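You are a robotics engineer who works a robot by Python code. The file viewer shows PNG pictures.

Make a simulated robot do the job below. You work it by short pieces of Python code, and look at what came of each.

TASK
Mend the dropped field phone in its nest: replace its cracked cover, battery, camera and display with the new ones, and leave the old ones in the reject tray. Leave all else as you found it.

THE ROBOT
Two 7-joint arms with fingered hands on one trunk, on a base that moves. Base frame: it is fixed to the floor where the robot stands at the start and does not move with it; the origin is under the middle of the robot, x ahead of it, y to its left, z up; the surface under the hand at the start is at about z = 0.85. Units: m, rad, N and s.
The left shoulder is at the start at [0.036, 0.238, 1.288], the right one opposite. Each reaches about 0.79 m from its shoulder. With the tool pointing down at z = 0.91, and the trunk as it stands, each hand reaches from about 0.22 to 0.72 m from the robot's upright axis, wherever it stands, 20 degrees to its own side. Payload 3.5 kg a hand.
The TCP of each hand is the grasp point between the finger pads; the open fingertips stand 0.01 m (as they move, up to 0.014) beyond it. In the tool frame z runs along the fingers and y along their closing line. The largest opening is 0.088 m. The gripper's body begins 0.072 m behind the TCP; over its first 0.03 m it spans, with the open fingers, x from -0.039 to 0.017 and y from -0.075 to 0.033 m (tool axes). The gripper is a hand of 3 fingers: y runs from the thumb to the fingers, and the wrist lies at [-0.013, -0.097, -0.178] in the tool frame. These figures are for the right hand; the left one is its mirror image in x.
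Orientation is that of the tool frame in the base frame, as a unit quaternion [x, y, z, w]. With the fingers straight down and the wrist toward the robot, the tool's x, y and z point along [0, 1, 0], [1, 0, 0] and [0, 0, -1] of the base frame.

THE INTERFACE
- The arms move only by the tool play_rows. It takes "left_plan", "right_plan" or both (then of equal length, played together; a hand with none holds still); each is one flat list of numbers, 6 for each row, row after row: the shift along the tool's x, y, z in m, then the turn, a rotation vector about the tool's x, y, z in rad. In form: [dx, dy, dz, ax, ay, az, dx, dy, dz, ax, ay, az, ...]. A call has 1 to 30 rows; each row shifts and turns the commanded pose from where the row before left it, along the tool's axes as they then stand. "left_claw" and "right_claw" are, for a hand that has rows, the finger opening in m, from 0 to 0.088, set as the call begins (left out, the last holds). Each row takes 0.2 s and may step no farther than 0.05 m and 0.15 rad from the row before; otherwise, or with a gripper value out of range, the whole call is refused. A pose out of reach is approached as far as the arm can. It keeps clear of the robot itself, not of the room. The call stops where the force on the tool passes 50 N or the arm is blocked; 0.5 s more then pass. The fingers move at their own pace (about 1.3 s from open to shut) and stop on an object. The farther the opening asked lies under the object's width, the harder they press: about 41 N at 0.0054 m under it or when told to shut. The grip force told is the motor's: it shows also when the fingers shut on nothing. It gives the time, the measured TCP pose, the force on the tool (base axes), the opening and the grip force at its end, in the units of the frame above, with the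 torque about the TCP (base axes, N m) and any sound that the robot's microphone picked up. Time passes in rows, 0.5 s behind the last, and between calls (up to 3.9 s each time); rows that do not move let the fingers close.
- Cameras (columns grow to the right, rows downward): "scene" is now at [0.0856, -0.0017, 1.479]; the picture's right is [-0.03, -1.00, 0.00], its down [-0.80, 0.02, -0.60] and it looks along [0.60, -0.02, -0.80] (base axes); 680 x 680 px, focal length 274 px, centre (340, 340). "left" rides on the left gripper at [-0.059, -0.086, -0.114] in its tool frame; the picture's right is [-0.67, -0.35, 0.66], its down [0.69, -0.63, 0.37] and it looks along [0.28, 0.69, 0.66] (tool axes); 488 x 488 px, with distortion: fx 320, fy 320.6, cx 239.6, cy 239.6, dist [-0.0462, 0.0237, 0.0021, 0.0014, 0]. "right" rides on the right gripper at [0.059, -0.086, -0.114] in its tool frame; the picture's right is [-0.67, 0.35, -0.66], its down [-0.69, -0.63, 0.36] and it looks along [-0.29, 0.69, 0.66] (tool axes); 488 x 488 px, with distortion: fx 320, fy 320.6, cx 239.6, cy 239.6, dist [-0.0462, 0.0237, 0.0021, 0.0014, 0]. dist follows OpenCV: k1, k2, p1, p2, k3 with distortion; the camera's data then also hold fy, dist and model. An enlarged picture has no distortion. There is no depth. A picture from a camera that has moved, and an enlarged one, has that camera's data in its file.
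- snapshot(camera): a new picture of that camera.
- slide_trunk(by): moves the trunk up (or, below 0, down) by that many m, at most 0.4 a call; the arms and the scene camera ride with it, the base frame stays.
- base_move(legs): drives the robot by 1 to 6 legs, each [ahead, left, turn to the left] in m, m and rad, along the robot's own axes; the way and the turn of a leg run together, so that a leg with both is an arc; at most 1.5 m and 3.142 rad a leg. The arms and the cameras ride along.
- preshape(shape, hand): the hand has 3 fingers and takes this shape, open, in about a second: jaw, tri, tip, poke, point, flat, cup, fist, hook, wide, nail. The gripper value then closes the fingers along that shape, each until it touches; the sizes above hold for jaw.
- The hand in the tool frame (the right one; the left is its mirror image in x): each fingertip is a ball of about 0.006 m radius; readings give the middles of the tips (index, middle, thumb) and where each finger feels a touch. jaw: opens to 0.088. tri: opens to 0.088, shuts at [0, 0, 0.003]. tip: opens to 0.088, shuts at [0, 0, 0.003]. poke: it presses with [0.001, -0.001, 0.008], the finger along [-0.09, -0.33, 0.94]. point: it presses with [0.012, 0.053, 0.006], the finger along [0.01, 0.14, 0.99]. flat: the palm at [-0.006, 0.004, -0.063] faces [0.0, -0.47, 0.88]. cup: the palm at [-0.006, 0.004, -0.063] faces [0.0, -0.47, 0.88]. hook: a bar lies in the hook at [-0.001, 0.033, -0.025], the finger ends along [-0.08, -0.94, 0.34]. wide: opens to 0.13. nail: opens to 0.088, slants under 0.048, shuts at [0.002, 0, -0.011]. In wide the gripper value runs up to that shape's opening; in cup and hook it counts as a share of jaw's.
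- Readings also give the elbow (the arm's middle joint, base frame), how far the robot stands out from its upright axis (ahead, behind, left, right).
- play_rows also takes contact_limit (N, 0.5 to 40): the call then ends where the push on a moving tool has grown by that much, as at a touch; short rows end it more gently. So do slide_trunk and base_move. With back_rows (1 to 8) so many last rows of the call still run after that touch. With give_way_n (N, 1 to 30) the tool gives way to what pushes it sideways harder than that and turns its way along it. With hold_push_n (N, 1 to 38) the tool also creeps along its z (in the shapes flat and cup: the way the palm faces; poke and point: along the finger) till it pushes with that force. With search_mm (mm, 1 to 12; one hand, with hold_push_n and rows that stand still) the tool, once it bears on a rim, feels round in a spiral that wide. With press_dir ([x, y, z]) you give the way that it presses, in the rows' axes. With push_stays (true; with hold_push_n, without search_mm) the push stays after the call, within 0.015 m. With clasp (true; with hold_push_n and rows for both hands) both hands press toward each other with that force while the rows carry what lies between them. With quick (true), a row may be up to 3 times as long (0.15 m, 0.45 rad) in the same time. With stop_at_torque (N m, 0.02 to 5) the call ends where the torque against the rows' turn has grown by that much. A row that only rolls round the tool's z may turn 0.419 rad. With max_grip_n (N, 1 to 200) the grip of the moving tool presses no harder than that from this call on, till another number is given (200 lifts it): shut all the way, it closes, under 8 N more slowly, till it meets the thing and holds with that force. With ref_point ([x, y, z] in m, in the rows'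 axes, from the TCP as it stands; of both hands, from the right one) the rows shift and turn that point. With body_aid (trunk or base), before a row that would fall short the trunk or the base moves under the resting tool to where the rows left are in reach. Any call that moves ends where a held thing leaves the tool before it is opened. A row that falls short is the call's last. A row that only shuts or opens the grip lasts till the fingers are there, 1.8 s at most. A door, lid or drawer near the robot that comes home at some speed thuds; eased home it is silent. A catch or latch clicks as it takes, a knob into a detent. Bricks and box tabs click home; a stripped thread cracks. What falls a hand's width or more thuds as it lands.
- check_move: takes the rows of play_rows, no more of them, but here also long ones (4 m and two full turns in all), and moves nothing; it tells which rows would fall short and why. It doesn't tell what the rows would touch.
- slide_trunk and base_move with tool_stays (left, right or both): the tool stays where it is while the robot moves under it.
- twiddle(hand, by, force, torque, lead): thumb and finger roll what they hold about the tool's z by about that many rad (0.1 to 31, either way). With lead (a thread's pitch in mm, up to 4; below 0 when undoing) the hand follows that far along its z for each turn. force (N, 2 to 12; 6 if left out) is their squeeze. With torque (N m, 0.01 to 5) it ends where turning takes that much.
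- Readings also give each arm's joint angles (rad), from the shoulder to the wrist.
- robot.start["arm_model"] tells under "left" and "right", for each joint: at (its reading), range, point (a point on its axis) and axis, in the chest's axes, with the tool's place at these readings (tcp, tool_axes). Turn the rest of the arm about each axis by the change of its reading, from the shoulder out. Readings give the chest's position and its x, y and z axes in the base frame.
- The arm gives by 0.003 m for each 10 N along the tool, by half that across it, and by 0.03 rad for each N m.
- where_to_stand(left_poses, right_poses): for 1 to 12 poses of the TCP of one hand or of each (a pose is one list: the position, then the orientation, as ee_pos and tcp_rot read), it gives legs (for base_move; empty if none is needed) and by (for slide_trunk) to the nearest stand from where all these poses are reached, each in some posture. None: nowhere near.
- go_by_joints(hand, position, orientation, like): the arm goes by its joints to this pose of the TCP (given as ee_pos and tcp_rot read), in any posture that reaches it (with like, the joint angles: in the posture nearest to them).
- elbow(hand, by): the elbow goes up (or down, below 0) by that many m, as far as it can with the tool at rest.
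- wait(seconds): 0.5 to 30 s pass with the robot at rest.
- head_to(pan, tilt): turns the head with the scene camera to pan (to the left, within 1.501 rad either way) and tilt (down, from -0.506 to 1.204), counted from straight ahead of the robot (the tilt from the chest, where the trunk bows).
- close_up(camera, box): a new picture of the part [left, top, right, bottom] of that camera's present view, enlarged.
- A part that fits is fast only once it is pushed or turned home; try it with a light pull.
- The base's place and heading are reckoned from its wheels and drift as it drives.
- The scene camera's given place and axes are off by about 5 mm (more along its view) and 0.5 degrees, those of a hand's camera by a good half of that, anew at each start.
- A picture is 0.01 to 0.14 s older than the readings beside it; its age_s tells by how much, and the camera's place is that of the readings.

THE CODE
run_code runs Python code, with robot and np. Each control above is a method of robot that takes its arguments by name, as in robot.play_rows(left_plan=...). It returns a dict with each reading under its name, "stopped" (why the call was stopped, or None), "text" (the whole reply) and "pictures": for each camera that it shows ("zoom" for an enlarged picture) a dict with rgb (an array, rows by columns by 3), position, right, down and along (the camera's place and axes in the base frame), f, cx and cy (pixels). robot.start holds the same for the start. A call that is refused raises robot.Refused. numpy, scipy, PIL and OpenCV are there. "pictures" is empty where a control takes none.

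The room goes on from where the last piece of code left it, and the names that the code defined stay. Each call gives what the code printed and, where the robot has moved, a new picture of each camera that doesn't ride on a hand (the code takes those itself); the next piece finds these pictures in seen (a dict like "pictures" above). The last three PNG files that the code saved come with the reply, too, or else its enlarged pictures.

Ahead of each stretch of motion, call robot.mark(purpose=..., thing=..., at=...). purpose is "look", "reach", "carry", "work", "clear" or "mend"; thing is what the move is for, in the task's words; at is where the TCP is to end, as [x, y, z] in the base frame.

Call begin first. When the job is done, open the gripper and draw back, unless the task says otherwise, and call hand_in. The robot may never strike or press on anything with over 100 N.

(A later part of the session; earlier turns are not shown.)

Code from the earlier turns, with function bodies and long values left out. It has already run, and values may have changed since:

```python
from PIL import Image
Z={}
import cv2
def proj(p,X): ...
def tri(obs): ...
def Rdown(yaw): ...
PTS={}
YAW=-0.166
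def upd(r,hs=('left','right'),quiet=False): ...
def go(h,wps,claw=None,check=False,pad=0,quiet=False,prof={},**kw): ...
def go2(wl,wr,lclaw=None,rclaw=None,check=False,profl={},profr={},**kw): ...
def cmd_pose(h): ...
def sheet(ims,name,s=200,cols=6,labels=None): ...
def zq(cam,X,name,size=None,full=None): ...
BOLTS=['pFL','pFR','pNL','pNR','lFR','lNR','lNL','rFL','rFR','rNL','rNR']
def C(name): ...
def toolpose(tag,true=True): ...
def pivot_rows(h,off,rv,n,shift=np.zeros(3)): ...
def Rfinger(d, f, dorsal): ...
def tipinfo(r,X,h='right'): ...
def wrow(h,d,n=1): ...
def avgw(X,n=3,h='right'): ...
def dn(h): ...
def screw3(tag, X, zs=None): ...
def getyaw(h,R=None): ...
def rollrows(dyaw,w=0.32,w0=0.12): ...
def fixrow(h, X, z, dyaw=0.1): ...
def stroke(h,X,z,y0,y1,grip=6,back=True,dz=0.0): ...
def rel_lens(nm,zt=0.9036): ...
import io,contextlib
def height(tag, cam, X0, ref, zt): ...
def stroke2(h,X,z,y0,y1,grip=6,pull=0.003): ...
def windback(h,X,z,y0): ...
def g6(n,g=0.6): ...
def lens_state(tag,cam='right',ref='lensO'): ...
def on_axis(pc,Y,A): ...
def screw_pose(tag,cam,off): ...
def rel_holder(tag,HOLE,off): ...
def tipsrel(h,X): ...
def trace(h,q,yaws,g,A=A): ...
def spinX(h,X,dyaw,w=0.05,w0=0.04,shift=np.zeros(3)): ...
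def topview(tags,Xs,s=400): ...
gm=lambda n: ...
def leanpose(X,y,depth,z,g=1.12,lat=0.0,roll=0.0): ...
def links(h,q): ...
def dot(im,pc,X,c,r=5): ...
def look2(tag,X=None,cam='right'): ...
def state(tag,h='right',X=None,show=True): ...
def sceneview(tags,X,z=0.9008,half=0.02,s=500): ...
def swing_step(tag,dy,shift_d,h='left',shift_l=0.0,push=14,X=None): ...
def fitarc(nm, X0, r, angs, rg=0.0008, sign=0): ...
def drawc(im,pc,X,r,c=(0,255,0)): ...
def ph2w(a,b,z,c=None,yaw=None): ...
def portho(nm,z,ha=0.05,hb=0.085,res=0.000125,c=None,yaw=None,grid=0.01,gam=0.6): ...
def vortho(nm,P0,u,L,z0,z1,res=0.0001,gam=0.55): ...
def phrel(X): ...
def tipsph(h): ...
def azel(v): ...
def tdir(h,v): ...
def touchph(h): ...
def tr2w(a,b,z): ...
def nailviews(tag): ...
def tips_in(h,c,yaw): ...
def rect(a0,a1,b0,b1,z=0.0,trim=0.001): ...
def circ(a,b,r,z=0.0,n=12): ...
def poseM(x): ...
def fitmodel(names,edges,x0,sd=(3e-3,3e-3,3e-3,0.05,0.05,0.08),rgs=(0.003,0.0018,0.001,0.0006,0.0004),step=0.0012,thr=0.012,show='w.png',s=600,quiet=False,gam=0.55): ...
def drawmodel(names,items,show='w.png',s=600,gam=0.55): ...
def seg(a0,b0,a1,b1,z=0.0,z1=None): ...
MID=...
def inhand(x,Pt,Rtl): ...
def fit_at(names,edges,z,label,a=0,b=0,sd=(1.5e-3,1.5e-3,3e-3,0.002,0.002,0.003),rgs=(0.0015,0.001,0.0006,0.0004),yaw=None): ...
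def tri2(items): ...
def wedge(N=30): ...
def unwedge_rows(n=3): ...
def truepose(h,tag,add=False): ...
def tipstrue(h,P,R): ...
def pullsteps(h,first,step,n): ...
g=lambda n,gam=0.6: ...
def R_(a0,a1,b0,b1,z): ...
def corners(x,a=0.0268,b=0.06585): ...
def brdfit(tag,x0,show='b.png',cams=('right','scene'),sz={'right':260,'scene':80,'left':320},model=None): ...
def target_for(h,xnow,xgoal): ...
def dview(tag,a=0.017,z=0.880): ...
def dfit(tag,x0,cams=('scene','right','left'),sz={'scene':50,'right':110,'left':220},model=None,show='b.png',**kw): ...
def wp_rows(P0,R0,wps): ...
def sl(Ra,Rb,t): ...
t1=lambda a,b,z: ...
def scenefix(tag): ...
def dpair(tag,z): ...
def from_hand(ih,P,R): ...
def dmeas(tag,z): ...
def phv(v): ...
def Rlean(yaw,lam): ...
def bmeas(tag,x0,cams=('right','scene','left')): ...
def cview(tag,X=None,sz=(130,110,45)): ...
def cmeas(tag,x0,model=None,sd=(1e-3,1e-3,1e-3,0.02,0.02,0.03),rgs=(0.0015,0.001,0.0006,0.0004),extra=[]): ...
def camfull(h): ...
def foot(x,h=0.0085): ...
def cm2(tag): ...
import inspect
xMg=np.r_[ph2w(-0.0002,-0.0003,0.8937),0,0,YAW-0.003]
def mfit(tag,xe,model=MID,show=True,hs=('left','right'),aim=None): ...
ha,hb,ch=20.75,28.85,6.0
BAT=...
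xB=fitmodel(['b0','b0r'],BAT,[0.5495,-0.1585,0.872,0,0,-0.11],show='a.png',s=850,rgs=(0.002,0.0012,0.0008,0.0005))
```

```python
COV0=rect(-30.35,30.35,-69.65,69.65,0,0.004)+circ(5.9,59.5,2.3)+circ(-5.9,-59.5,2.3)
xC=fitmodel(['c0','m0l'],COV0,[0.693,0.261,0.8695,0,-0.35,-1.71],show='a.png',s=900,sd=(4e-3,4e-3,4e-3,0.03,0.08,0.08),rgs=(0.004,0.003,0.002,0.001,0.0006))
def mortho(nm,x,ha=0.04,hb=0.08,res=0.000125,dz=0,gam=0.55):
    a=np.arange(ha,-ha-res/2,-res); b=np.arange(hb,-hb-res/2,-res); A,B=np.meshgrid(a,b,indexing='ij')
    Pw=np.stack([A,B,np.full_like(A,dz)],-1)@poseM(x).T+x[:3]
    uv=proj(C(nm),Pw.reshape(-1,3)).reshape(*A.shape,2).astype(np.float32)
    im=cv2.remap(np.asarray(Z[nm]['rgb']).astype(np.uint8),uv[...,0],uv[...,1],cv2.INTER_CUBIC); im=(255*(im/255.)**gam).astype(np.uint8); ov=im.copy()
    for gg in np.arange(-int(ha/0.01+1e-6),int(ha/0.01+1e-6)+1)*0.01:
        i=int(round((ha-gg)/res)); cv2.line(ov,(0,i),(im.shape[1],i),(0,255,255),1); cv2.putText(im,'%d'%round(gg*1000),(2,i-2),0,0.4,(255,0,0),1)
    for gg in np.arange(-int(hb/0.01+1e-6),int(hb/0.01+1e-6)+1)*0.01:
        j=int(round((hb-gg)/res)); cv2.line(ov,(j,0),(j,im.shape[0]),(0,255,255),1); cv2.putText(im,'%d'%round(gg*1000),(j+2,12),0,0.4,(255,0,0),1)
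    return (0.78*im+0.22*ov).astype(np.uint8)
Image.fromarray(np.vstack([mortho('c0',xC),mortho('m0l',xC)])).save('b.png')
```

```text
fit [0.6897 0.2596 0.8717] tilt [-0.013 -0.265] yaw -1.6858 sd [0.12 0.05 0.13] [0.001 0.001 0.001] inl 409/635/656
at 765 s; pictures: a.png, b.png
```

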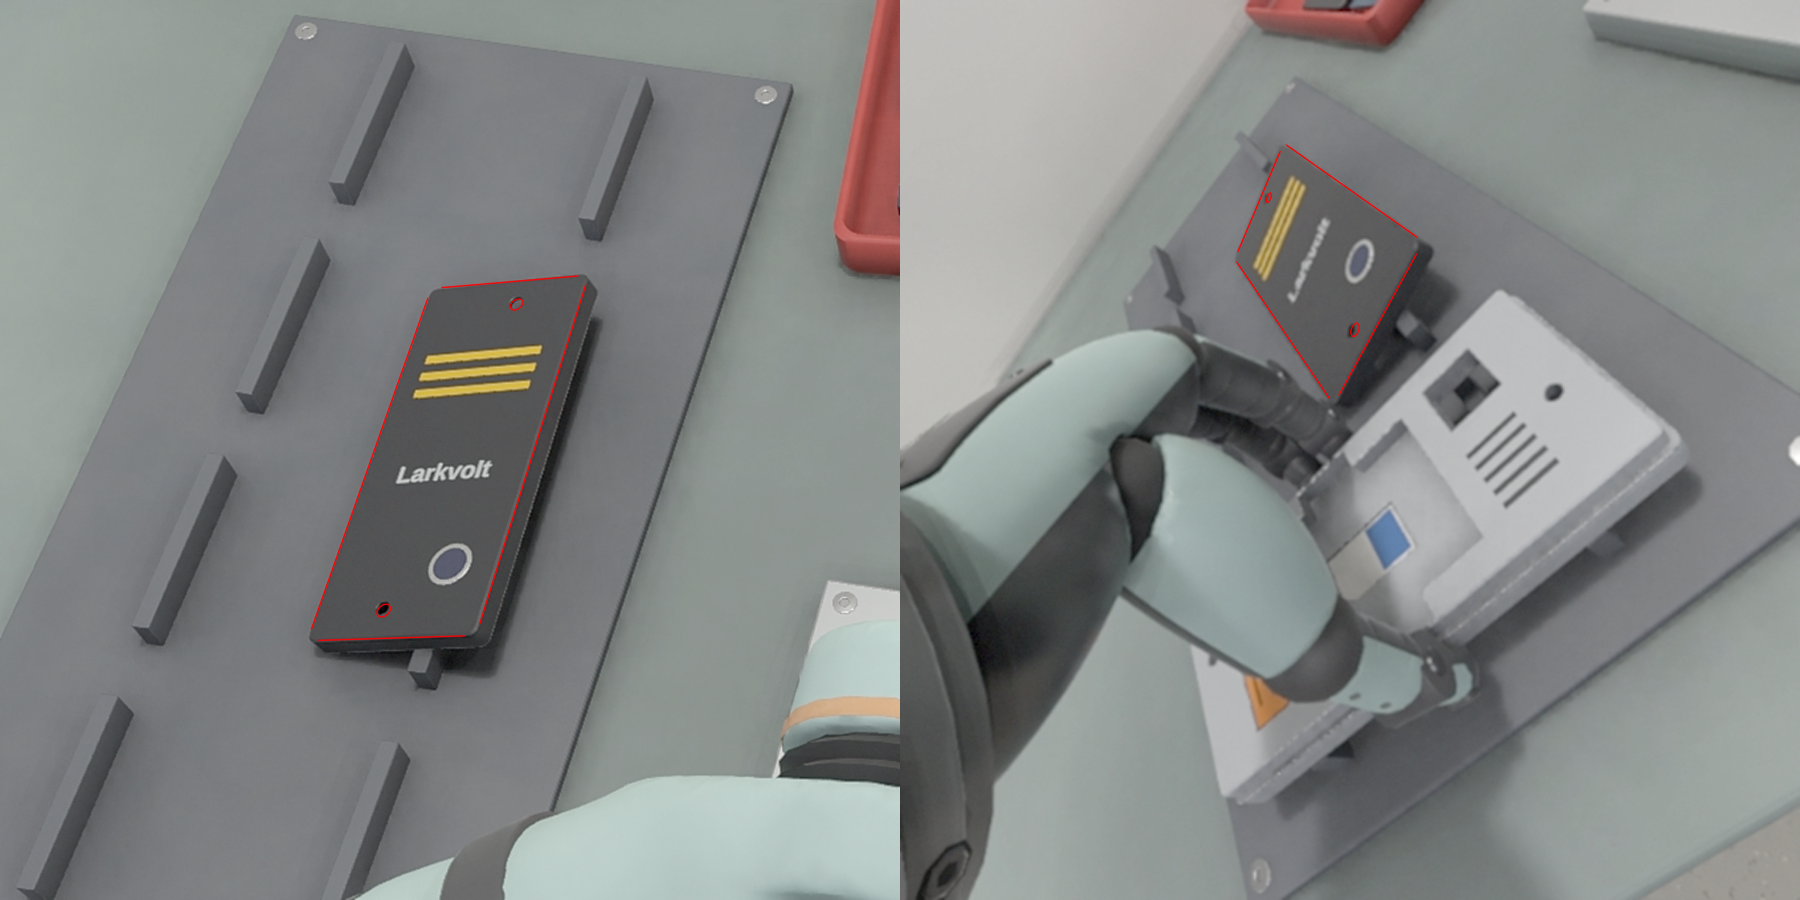

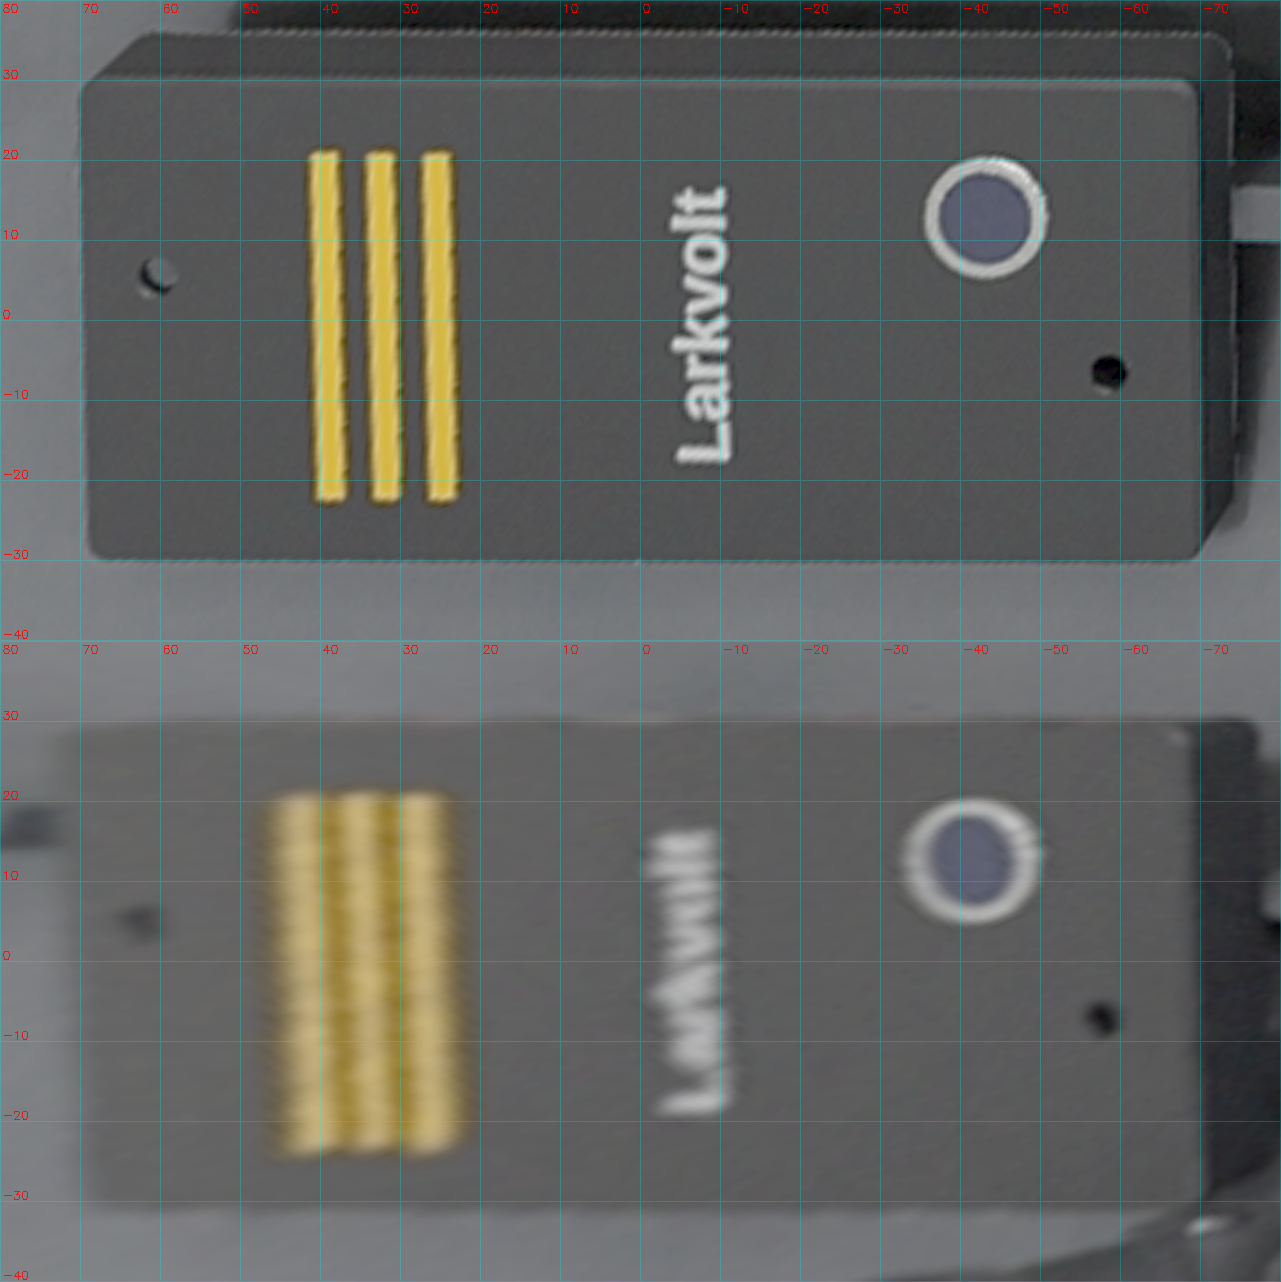

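```python
STR=sum([rect(-21.8,21.8,b-1.8,b+1.8,0,0.0008) for b in (38.2,31.2,24.2)],[])
COV=STR+circ(5.9,59.5,2.3)+circ(-5.9,-59.5,2.3)+circ(13.6,-44.1,7.6)+circ(13.6,-44.1,5.8)
xC=fitmodel(['c0','m0l'],COV,xC+[0.0009,0.0005,0,0,-0.02,0],show='a.png',s=900,sd=(4e-3,4e-3,4e-3,0.03,0.08,0.08),rgs=(0.0015,0.001,0.0006))
print({k:PTS[k].round(4) for k in BOLTS})
def cover_grasp(xC,up=0.0,tilt=None,thumb_d=0.0015,half=0.0355):
    M=poseM(xC); t=xC[4]+0.06 if tilt is None else tilt
    Mh=poseM(np.r_[xC[:3],xC[3],t,xC[5]]); R=Mh@Rdown(0)
    T=xC[:3]+M@np.array([-half,0,-thumb_d])
    P=T-R@np.array([0,-half,0.0027])
    return P-R[:,2]*up,R
PH,RH=cover_grasp(xC,0.03); print(PH,cover_grasp(xC)[0])
P0,R0=cmd_pose('left')
wl=[(P0+[0,0,0.04],R0),(PH+[0,0,0.025],RH),(PH,RH)]
go('left',wl,check=True)
GB=np.r_[xB[:2],0.8606]; RB=Rdown(-0.16); GB=GB-RB@np.array([0.002,0,0])
go('right',[(GB+[0,0,0.02],RB)],check=True)
```

```text
fit [0.6904 0.26   0.8718] tilt [-0.013 -0.284] yaw -1.6847 sd [0.12 0.14 0.14] [0.002 0.005 0.003] inl 346/521/600
{'pFL': array([0.6406, 0.1308, 0.8625]), 'pFR': array([ 0.6067, -0.0701,  0.8626]), 'pNL': array([0.5186, 0.1513, 0.8626]), 'pNR': array([ 0.4847, -0.0494,  0.8625]), 'lFR': array([0.8565, 0.1767, 0.8556]), 'lNR': array([0.5074, 0.2352, 0.8556]), 'lNL': array([0.5363, 0.4065, 0.8556]), 'rFL': array([ 0.7296, -0.1525,  0.8558]), 'rFR': array([ 0.6811, -0.4422,  0.8557]), 'rNL': array([ 0.45  , -0.1053,  0.8556]), 'rNR': array([ 0.4011, -0.3945,  0.8556])}
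[0.6915 0.2662 0.9002] [0.6903 0.2597 0.8709]
18 every row is in reach
left fingertips at the last pose, as now bent (base frame): [[0.683, 0.233, 0.905], [0.698, 0.231, 0.905], [0.694, 0.3, 0.89]]
14 every row is in reach
right fingertips at the last pose, as now bent (base frame): [[0.579, -0.166, 0.891], [0.545, -0.167, 0.92], [0.519, -0.156, 0.891]]
at 765 s; pictures: scene, a.png
```

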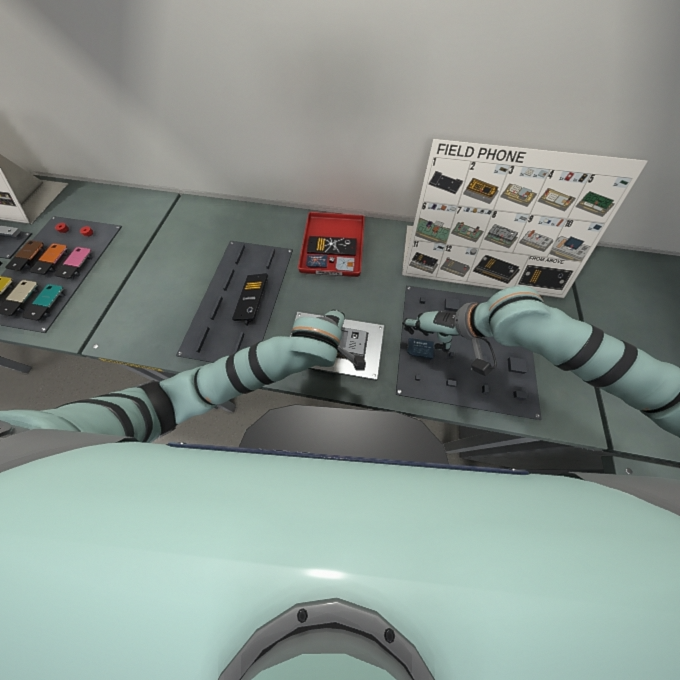

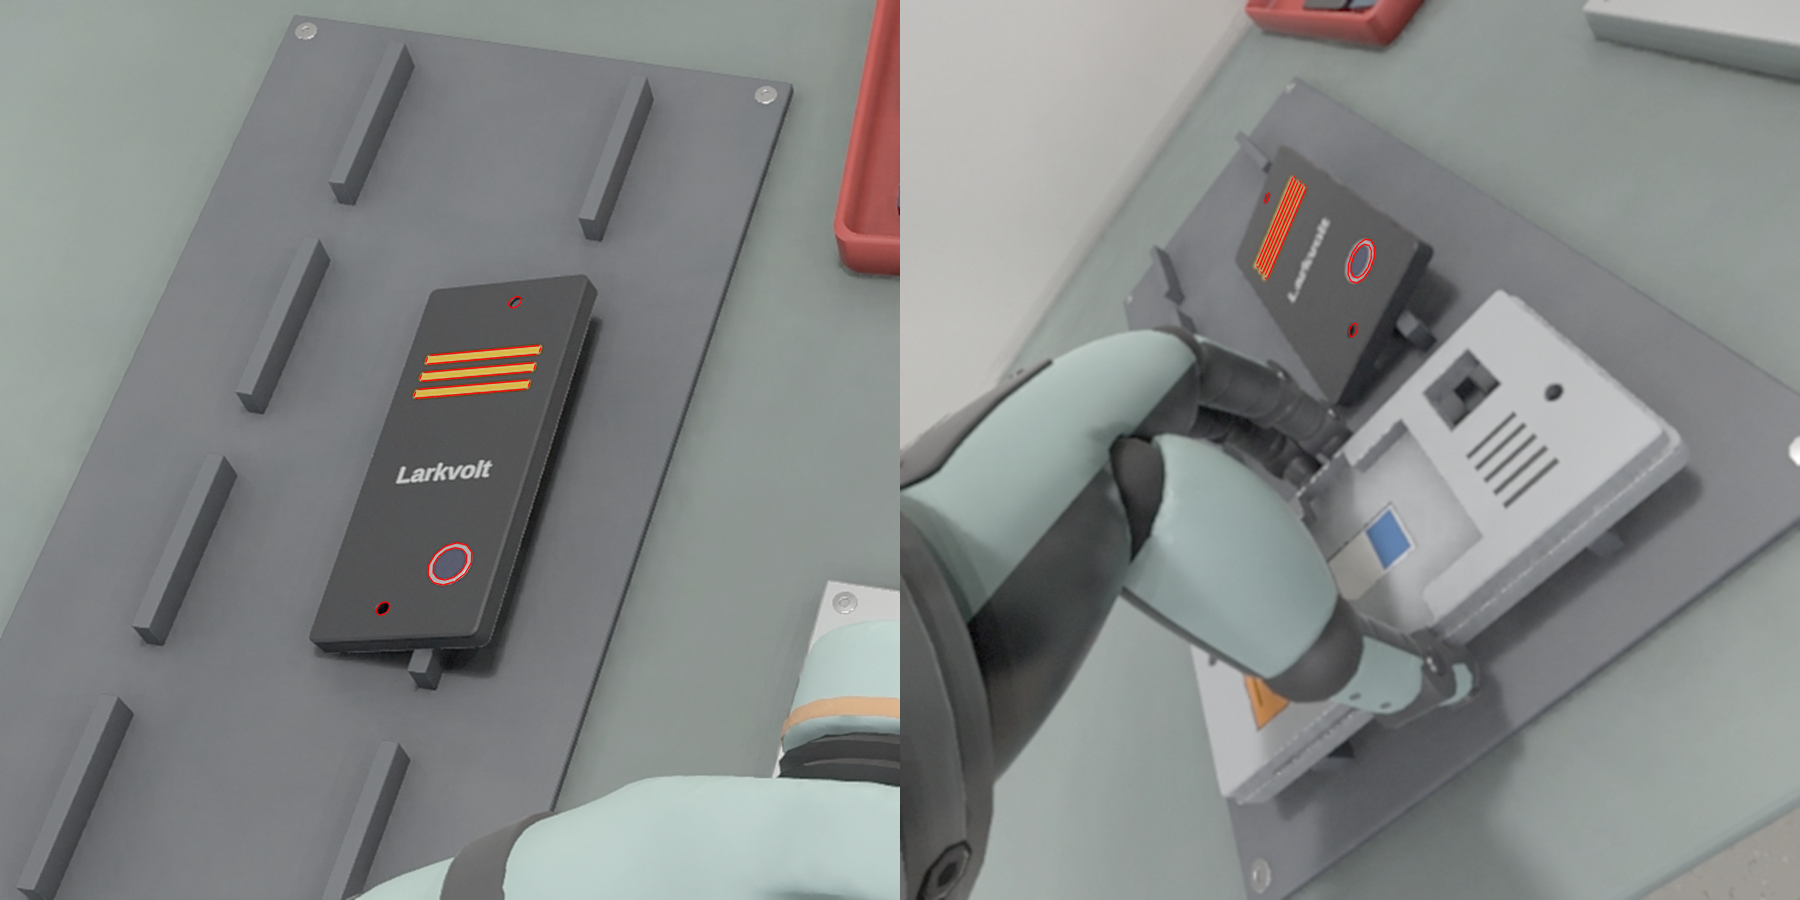

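```python
robot.mark(purpose='clear',thing='midframe of the phone',at=[float(v) for v in cmd_pose('left')[0]+[0,0,0.035]])
r=upd(robot.play_rows(left_plan=wrow('left',[0,0,-0.0025],1)),('left',))
r=upd(robot.play_rows(left_plan=[0.]*6,left_claw=0.068),('left',))
P0,R0=cmd_pose('left')
wl=[(P0+[0,0,0.045],R0),(PH+[0,0,0.025],RH),(PH,RH)]
wr=[(GB+[0,0,0.03],RB),(GB+[0,0,0.013],RB)]
robot.mark(purpose='reach',thing='new battery (right hand) and new cover (left hand)',at=[float(v) for v in GB])
r=go2(wl,wr,profl=dict(v=0.035,v0=0.008,v1=0.005,a=0.009,blend=0.025),profr=dict(v=0.03,v1=0.004))
print([l for l in r['text'].split('\n') if 'heard' in l])
for h in ('left','right'): truepose(h,'b1'+h[0].upper())
zq('scene',xB[:3],'b1'); zq('right',xB[:3],'b1r',230)
xB=fitmodel(['b0','b0r','b1','b1r'],BAT,xB,show=None,rgs=(0.002,0.0012,0.0008,0.0005)); drawmodel(['b1','b1r'],[(BAT,xB,(255,0,0))],'a.png',850)
zq('scene',ph2w(0,0,0.89),'m5'); zq('left',ph2w(0,0,0.89),'m5l',130)
xMs=fitmodel(['m5','m5l'],MID,xMg,show='b.png',s=850); print(phrel(xMs[:3]),xMs[5]-YAW)
```

```text
t 765.2 stopped: None
left [0.5618 0.039  0.8868] yaw -0.187 zax [ 0.006  0.018 -1.   ] F [0.7, 0.0, -0.1] T [0.04, 0.02, 0.0] w 0.0558 gf 15.1 q [ 0.35  0.35 -0.98  2.04  0.51 -1.89  1.6 ] tips [[-0.0048, 0.034, 0.0028], [0.01, 0.0341, 0.0027], [-0.0012, -0.0348, 0.0031]]
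  | left_touch: [[-0.0054, 0.031, 0.0032], [0.0099, 0.0301, 0.0032], [-0.0009, -0.0311, 0.0017]]
  | left joints allow a turn about the tool's z of: [5.585, -0.698]
t 766.4 stopped: None
left [0.5617 0.0392 0.8865] yaw -0.187 zax [ 0.003  0.018 -1.   ] F [-0.1, 0.0, 0.5] T [0.01, -0.01, 0.0] w 0.0683 gf 0.2 q [ 0.35  0.35 -0.98  2.04  0.51 -1.88  1.6 ] tips [[-0.0052, 0.0404, 0.003], [0.0103, 0.0398, 0.0037], [0.0004, -0.041, 0.0029]]
  | left_mean force: [0.12, -0.23, -0.22]
  | right_mean force: [0.12, 0.19, 0.27]
  | left joints allow a turn about the tool's z of: [5.585, -0.698]
t 771.5 stopped: None
left [0.6908 0.2662 0.9014] yaw -1.682 zax [-0.04  -0.219 -0.975] F [-0.9, -0.7, 0.0] T [-0.04, 0.01, -0.05] w 0.0684 gf 0.1 q [ 0.68  0.91 -0.81  1.15  2.51 -1.48 -1.21] tips [[-0.0052, 0.0404, 0.003], [0.0103, 0.0398, 0.0037], [0.0004, -0.041, 0.0029]]
right [ 0.5485 -0.16    0.8747] yaw -0.161 zax [ 0.002  0.004 -1.   ] F [0.4, -0.6, 0.4] T [-0.04, 0.03, 0.0] w 0.048 gf 0.0 q [ 0.02  0.51 -0.64  2.18  0.42 -1.7   1.41] tips [[-0.0001, 0.0302, -0.0109], [-0.0068, -0.0036, -0.0404], [-0.0001, -0.0314, -0.0106]]
  | left joints allow a turn about the tool's z of: [2.967, -0.873]
  | right joints allow a turn about the tool's z of: [0.873, -5.585]
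[]
b1L left 3 bolts; true TCP (phone frame) [0.0896 0.2428 0.9016] cmd [0.0901 0.2435 0.8998]
b1R right 2 bolts; true TCP (phone frame) [ 0.0197 -0.2012  0.8735] cmd [ 0.0201 -0.201   0.873 ]
fit [ 0.5495 -0.1587  0.872 ] tilt [ 0.012 -0.004] yaw -0.1633 sd [0.1  0.07 0.16] [0.003 0.004 0.003] inl 354/462/608
fit [0.5623 0.0412 0.8932] tilt [ 0.004 -0.003] yaw -0.1708 sd [0.05 0.06 0.04] [0.001 0.003 0.001] inl 370/534/556
[-0.0001  0.0001  0.8932] -0.004829809627283771
at 772 s; pictures: scene, a.png, b.png
```

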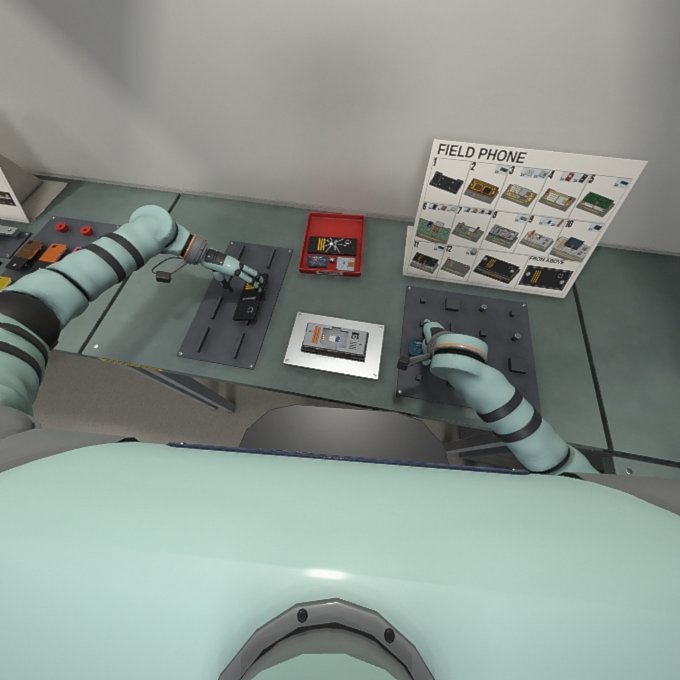

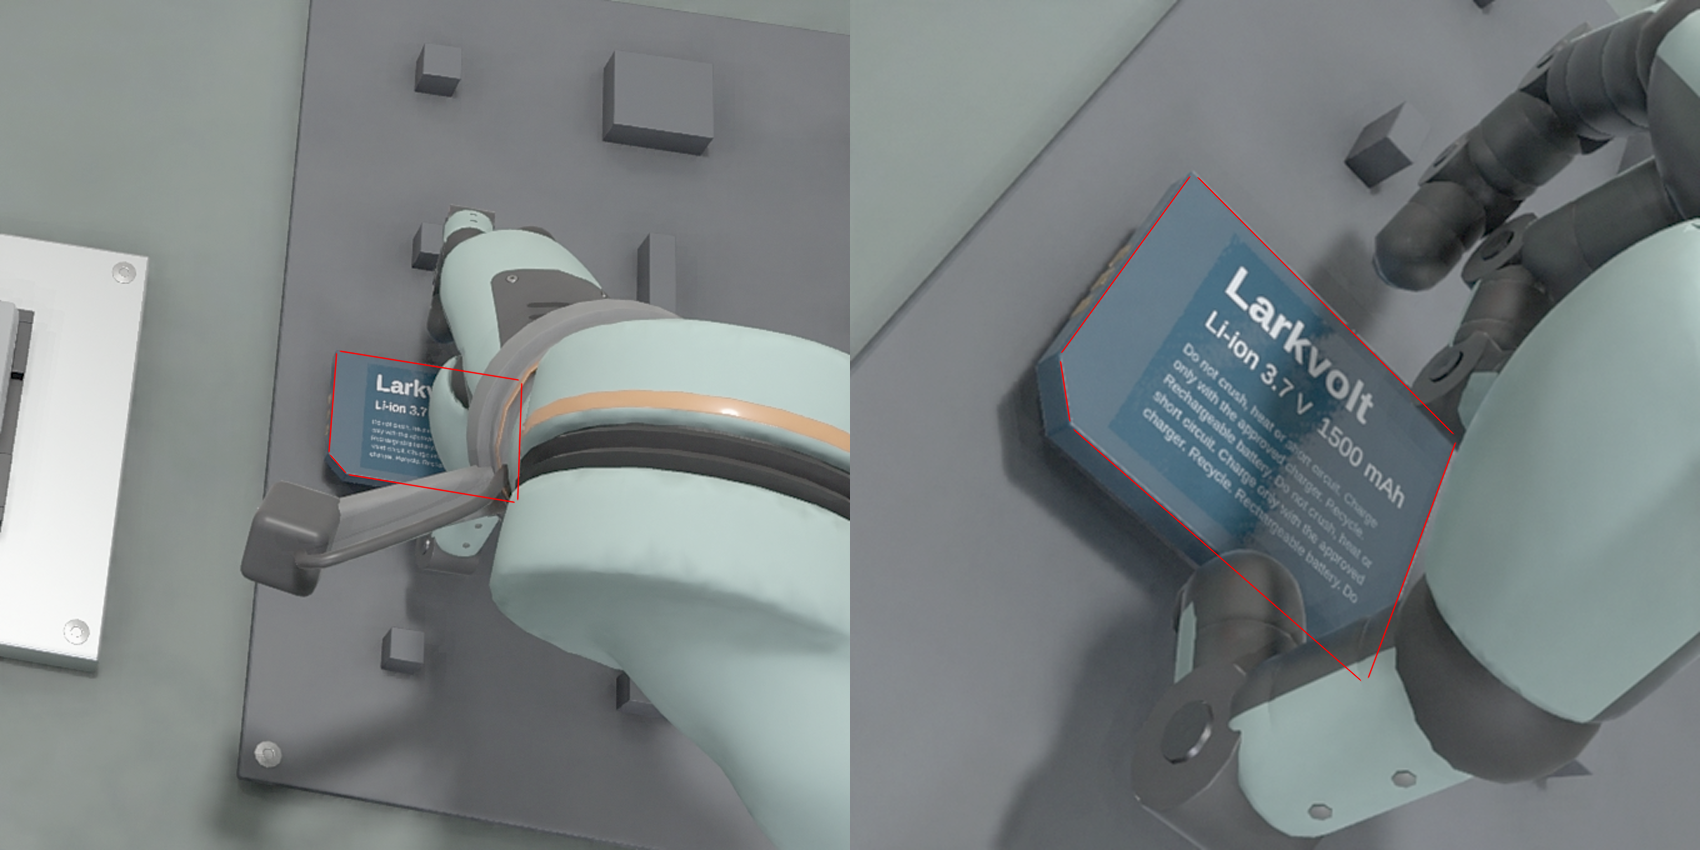

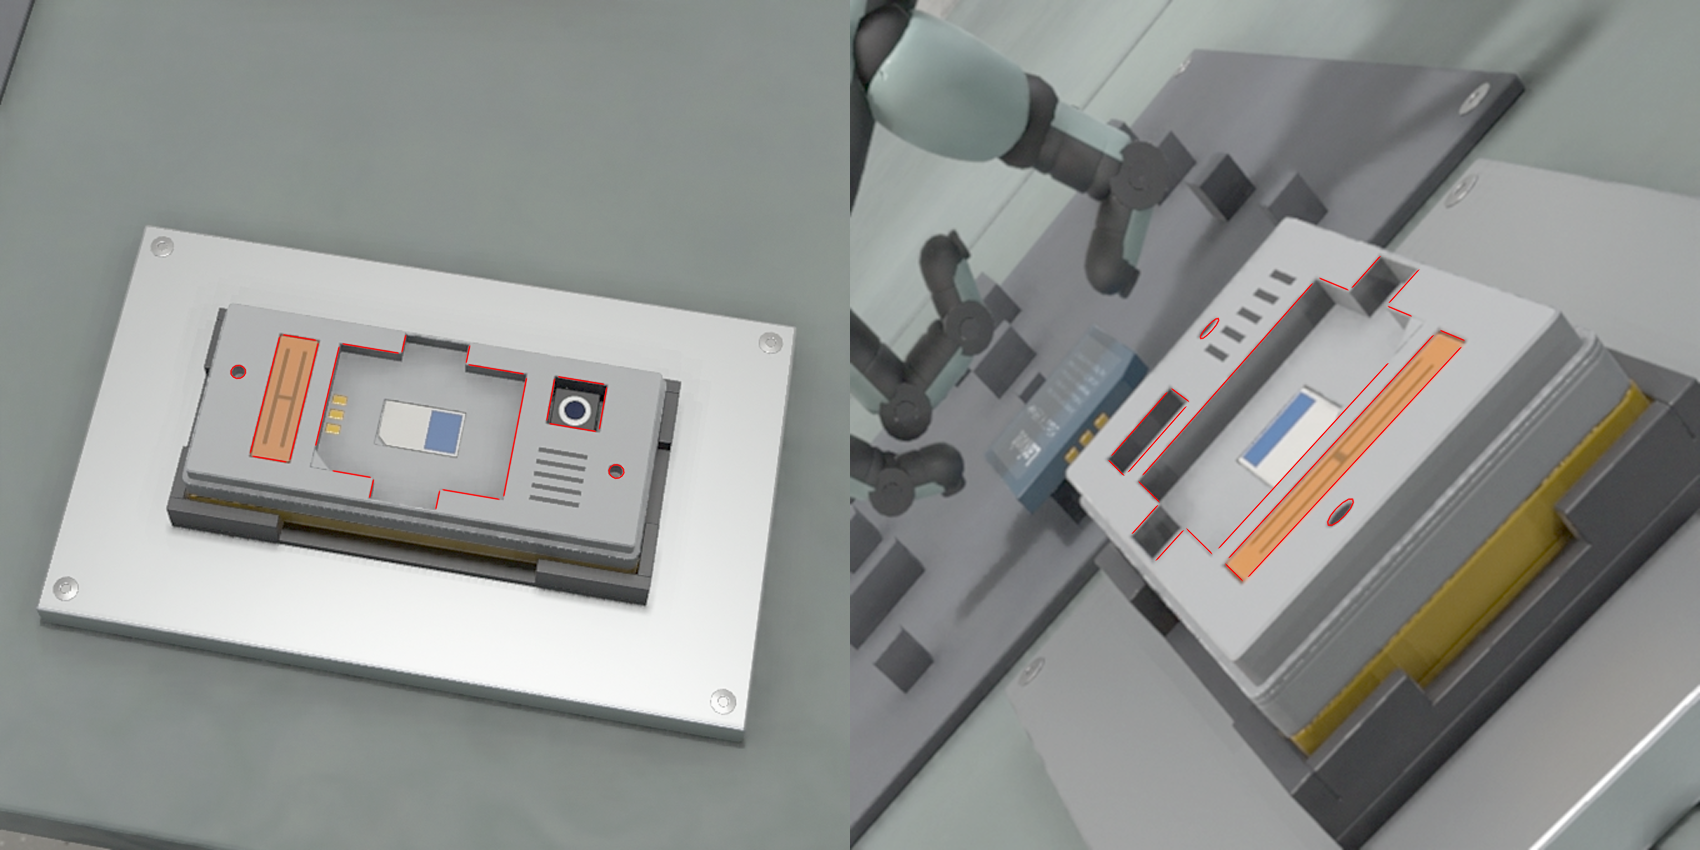

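```python
Pt,Rtt=toolpose('b1R'); P0,R0=cmd_pose('right'); off=Pt-P0; print(off)
RB=Rdown(xB[5]); GB=np.r_[xB[:2],0.8607]-RB@np.array([0.0003,-0.0005,0])-off
r=go('right',[(GB+[0,0,0.008],RB),(GB,RB)],prof=dict(v=0.005,v0=0.004,v1=0.002,a=0.002,blend=0.003),contact_limit=3)
tips_in('right',xB[:2],xB[5])
if not r['stopped']:
    r=upd(robot.play_rows(right_plan=[0.]*6,right_claw=0.0,max_grip_n=8),('right',))
    tips_in('right',xB[:2],xB[5])
truepose('right','b2R'); zq('scene',xB[:3],'b2'); zq('right',xB[:3],'b2r',260)
x=fitmodel(['b2','b2r'],BAT,xB,show='a.png',s=850,rgs=(0.002,0.0012,0.0008,0.0005)); ihB=inhand(x,*cmd_pose('right')); print(ihB)
```

```text
[-0.0004 -0.0002  0.0005]
t 772.8 stopped: None
right [ 0.5496 -0.158   0.8595] yaw -0.161 zax [ 0.002  0.004 -1.   ] F [0.3, -0.4, 0.1] T [0.02, 0.01, -0.01] w 0.048 gf 0.1 q [ 0.02  0.51 -0.65  2.14  0.39 -1.65  1.41] tips [[-0.0001, 0.0302, -0.0109], [-0.0068, -0.0036, -0.0404], [-0.0001, -0.0314, -0.0106]]
  | right joints allow a turn about the tool's z of: [1.047, -5.585]
tips [[0.0302, 0.0007, 0.8704], [-0.0036, -0.0062, 0.8999], [-0.0314, 0.0005, 0.8701]] touch []
t 774.1 stopped: None
right [ 0.5496 -0.1583  0.8594] yaw -0.161 zax [ 0.002  0.004 -1.   ] F [0.5, -0.5, 0.2] T [0.03, -0.02, 0.01] w 0.038 gf 8.0 q [ 0.02  0.51 -0.65  2.14  0.39 -1.65  1.41] tips [[0.0003, 0.0235, -0.0107], [-0.007, -0.0029, -0.0443], [0.0009, -0.0246, -0.0107]]
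  | left_mean force: [0.13, -0.07, 0.07]
  | right_mean force: [0.22, -0.11, 0.01]
  | right_touch: [[0.0013, 0.0209, -0.0111], -, [0.0014, -0.0214, -0.0109]]
  | right joints allow a turn about the tool's z of: [1.047, -5.585]
tips [[0.0236, 0.0007, 0.8701], [-0.0029, -0.0068, 0.9037], [-0.0245, 0.0013, 0.8701]] touch [[0.021, 0.0017, 0.8705], None, [-0.0213, 0.0018, 0.8703]]
b2R right 2 bolts; true TCP (phone frame) [ 0.0208 -0.1999  0.8603] cmd [ 0.0213 -0.1993  0.86  ]
fit [ 0.5499 -0.1583  0.8724] tilt [-0.003 -0.004] yaw -0.1617 sd [0.35 0.18 0.51] [0.01  0.008 0.006] inl 132/151/304
(array([ 0.0006, -0.0006, -0.0124]), array([[ 0.0016,  1.    ,  0.0031],
       [ 1.    , -0.0016, -0.0044],
       [-0.0044,  0.0031, -1.    ]]))
at 774 s; pictures: scene, a.png
```

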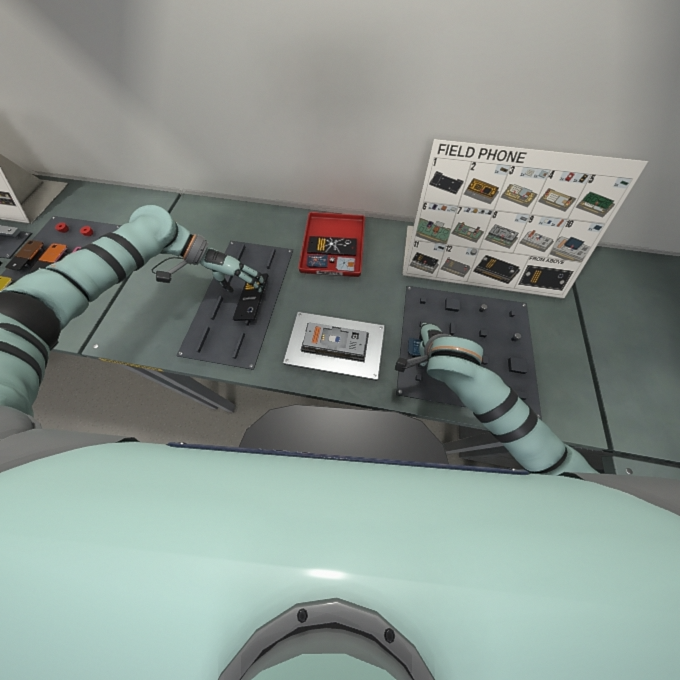

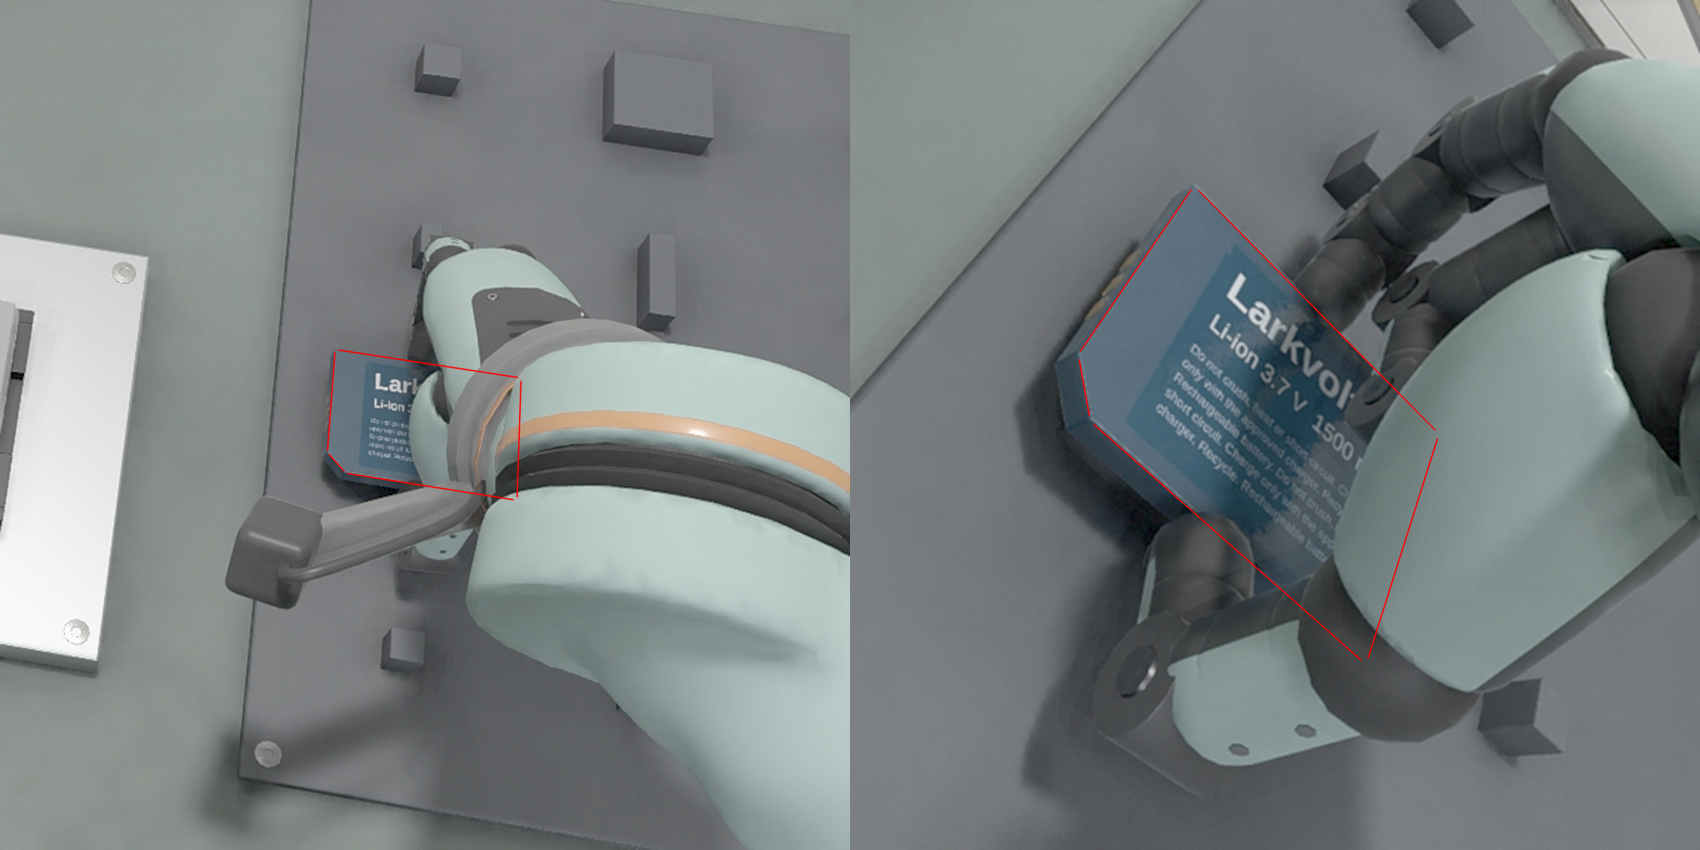

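```python
xBg=np.r_[xMs[:3]+poseM(xMs)@np.array([0,0.0016,0]),0,0,xMs[5]]; xBg[2]=0.893
xg=xBg.copy(); xg[2]=0.9045; xn=x.copy(); xn[3:5]=0
H,RHb=target_for('right',xn,xg); P0,R0=cmd_pose('right')
robot.mark(purpose='carry',thing='new battery',at=[float(v) for v in H-[0,0,0.009]])
wps=[(np.r_[P0[:2],H[2]+0.018],R0),(H+[0,0,0.018],RHb),(H,RHb)]
pf=dict(v=0.028,v0=0.005,v1=0.004,a=0.006,blend=0.02)
go('right',wps,check=True,prof=pf)
r=go('right',wps,prof=pf)
def bfit(tag,xe,model=BAT):
    for h in ('left','right'):
        with contextlib.redirect_stdout(io.StringIO()): truepose(h,tag+h[0].upper())
    zq('scene',xe[:3],tag); zq('left',xe[:3],tag+'l',90); zq('right',xe[:3],tag+'r',260)
    x=fitmodel([tag,tag+'l',tag+'r'],model,xe,show=None,rgs=(0.0022,0.0014,0.0008,0.0005))
    print('battery-goal',(poseM(xBg).T@(x[:3]-xBg[:3])).round(4),'dyaw %.4f'%(x[5]-xBg[5]),'inhand',inhand(x,*cmd_pose('right'))[0])
    drawmodel([tag,tag+'l'],[(model,x,(255,0,0)),(MID,xMs,(0,255,255))],'a.png',850); drawmodel([tag+'r'],[(model,x,(255,0,0)),(MID,xMs,(0,255,255))],'b.png',900)
    return x
x=bfit('b3',from_hand(ihB,*cmd_pose('right')))
```

```text
14 every row is in reach
right fingertips at the last pose, as now bent (base frame): [[0.587, 0.039, 0.903], [0.559, 0.036, 0.937], [0.539, 0.047, 0.903]]
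t 777.3 stopped: None
right [0.5646 0.0425 0.8926] yaw -0.171 zax [-0.002 -0.004 -1.   ] F [-0.1, -0.2, 0.5] T [0.02, -0.03, 0.01] w 0.0375 gf 8.0 q [ 0.28 -0.02 -0.92  1.82  0.29 -2.06  1.72] tips [[0.0005, 0.0243, -0.0112], [-0.0066, -0.0018, -0.049], [0.0009, -0.0246, -0.0107]]
  | right_touch: [[0.0005, 0.0207, -0.0107], -, [0.0014, -0.0207, -0.0109]]
  | right joints allow a turn about the tool's z of: [0.175, -5.76]
fit [0.5651 0.0441 0.9051] tilt [-0.016  0.002] yaw -0.1711 sd [0.06 0.09 0.07] [0.003 0.004 0.003] inl 174/206/456
battery-goal [0.0022 0.0018 0.0121] dyaw -0.0003 inhand [ 0.0025  0.0017 -0.0131]
at 777 s; pictures: scene, a.png, b.png
```

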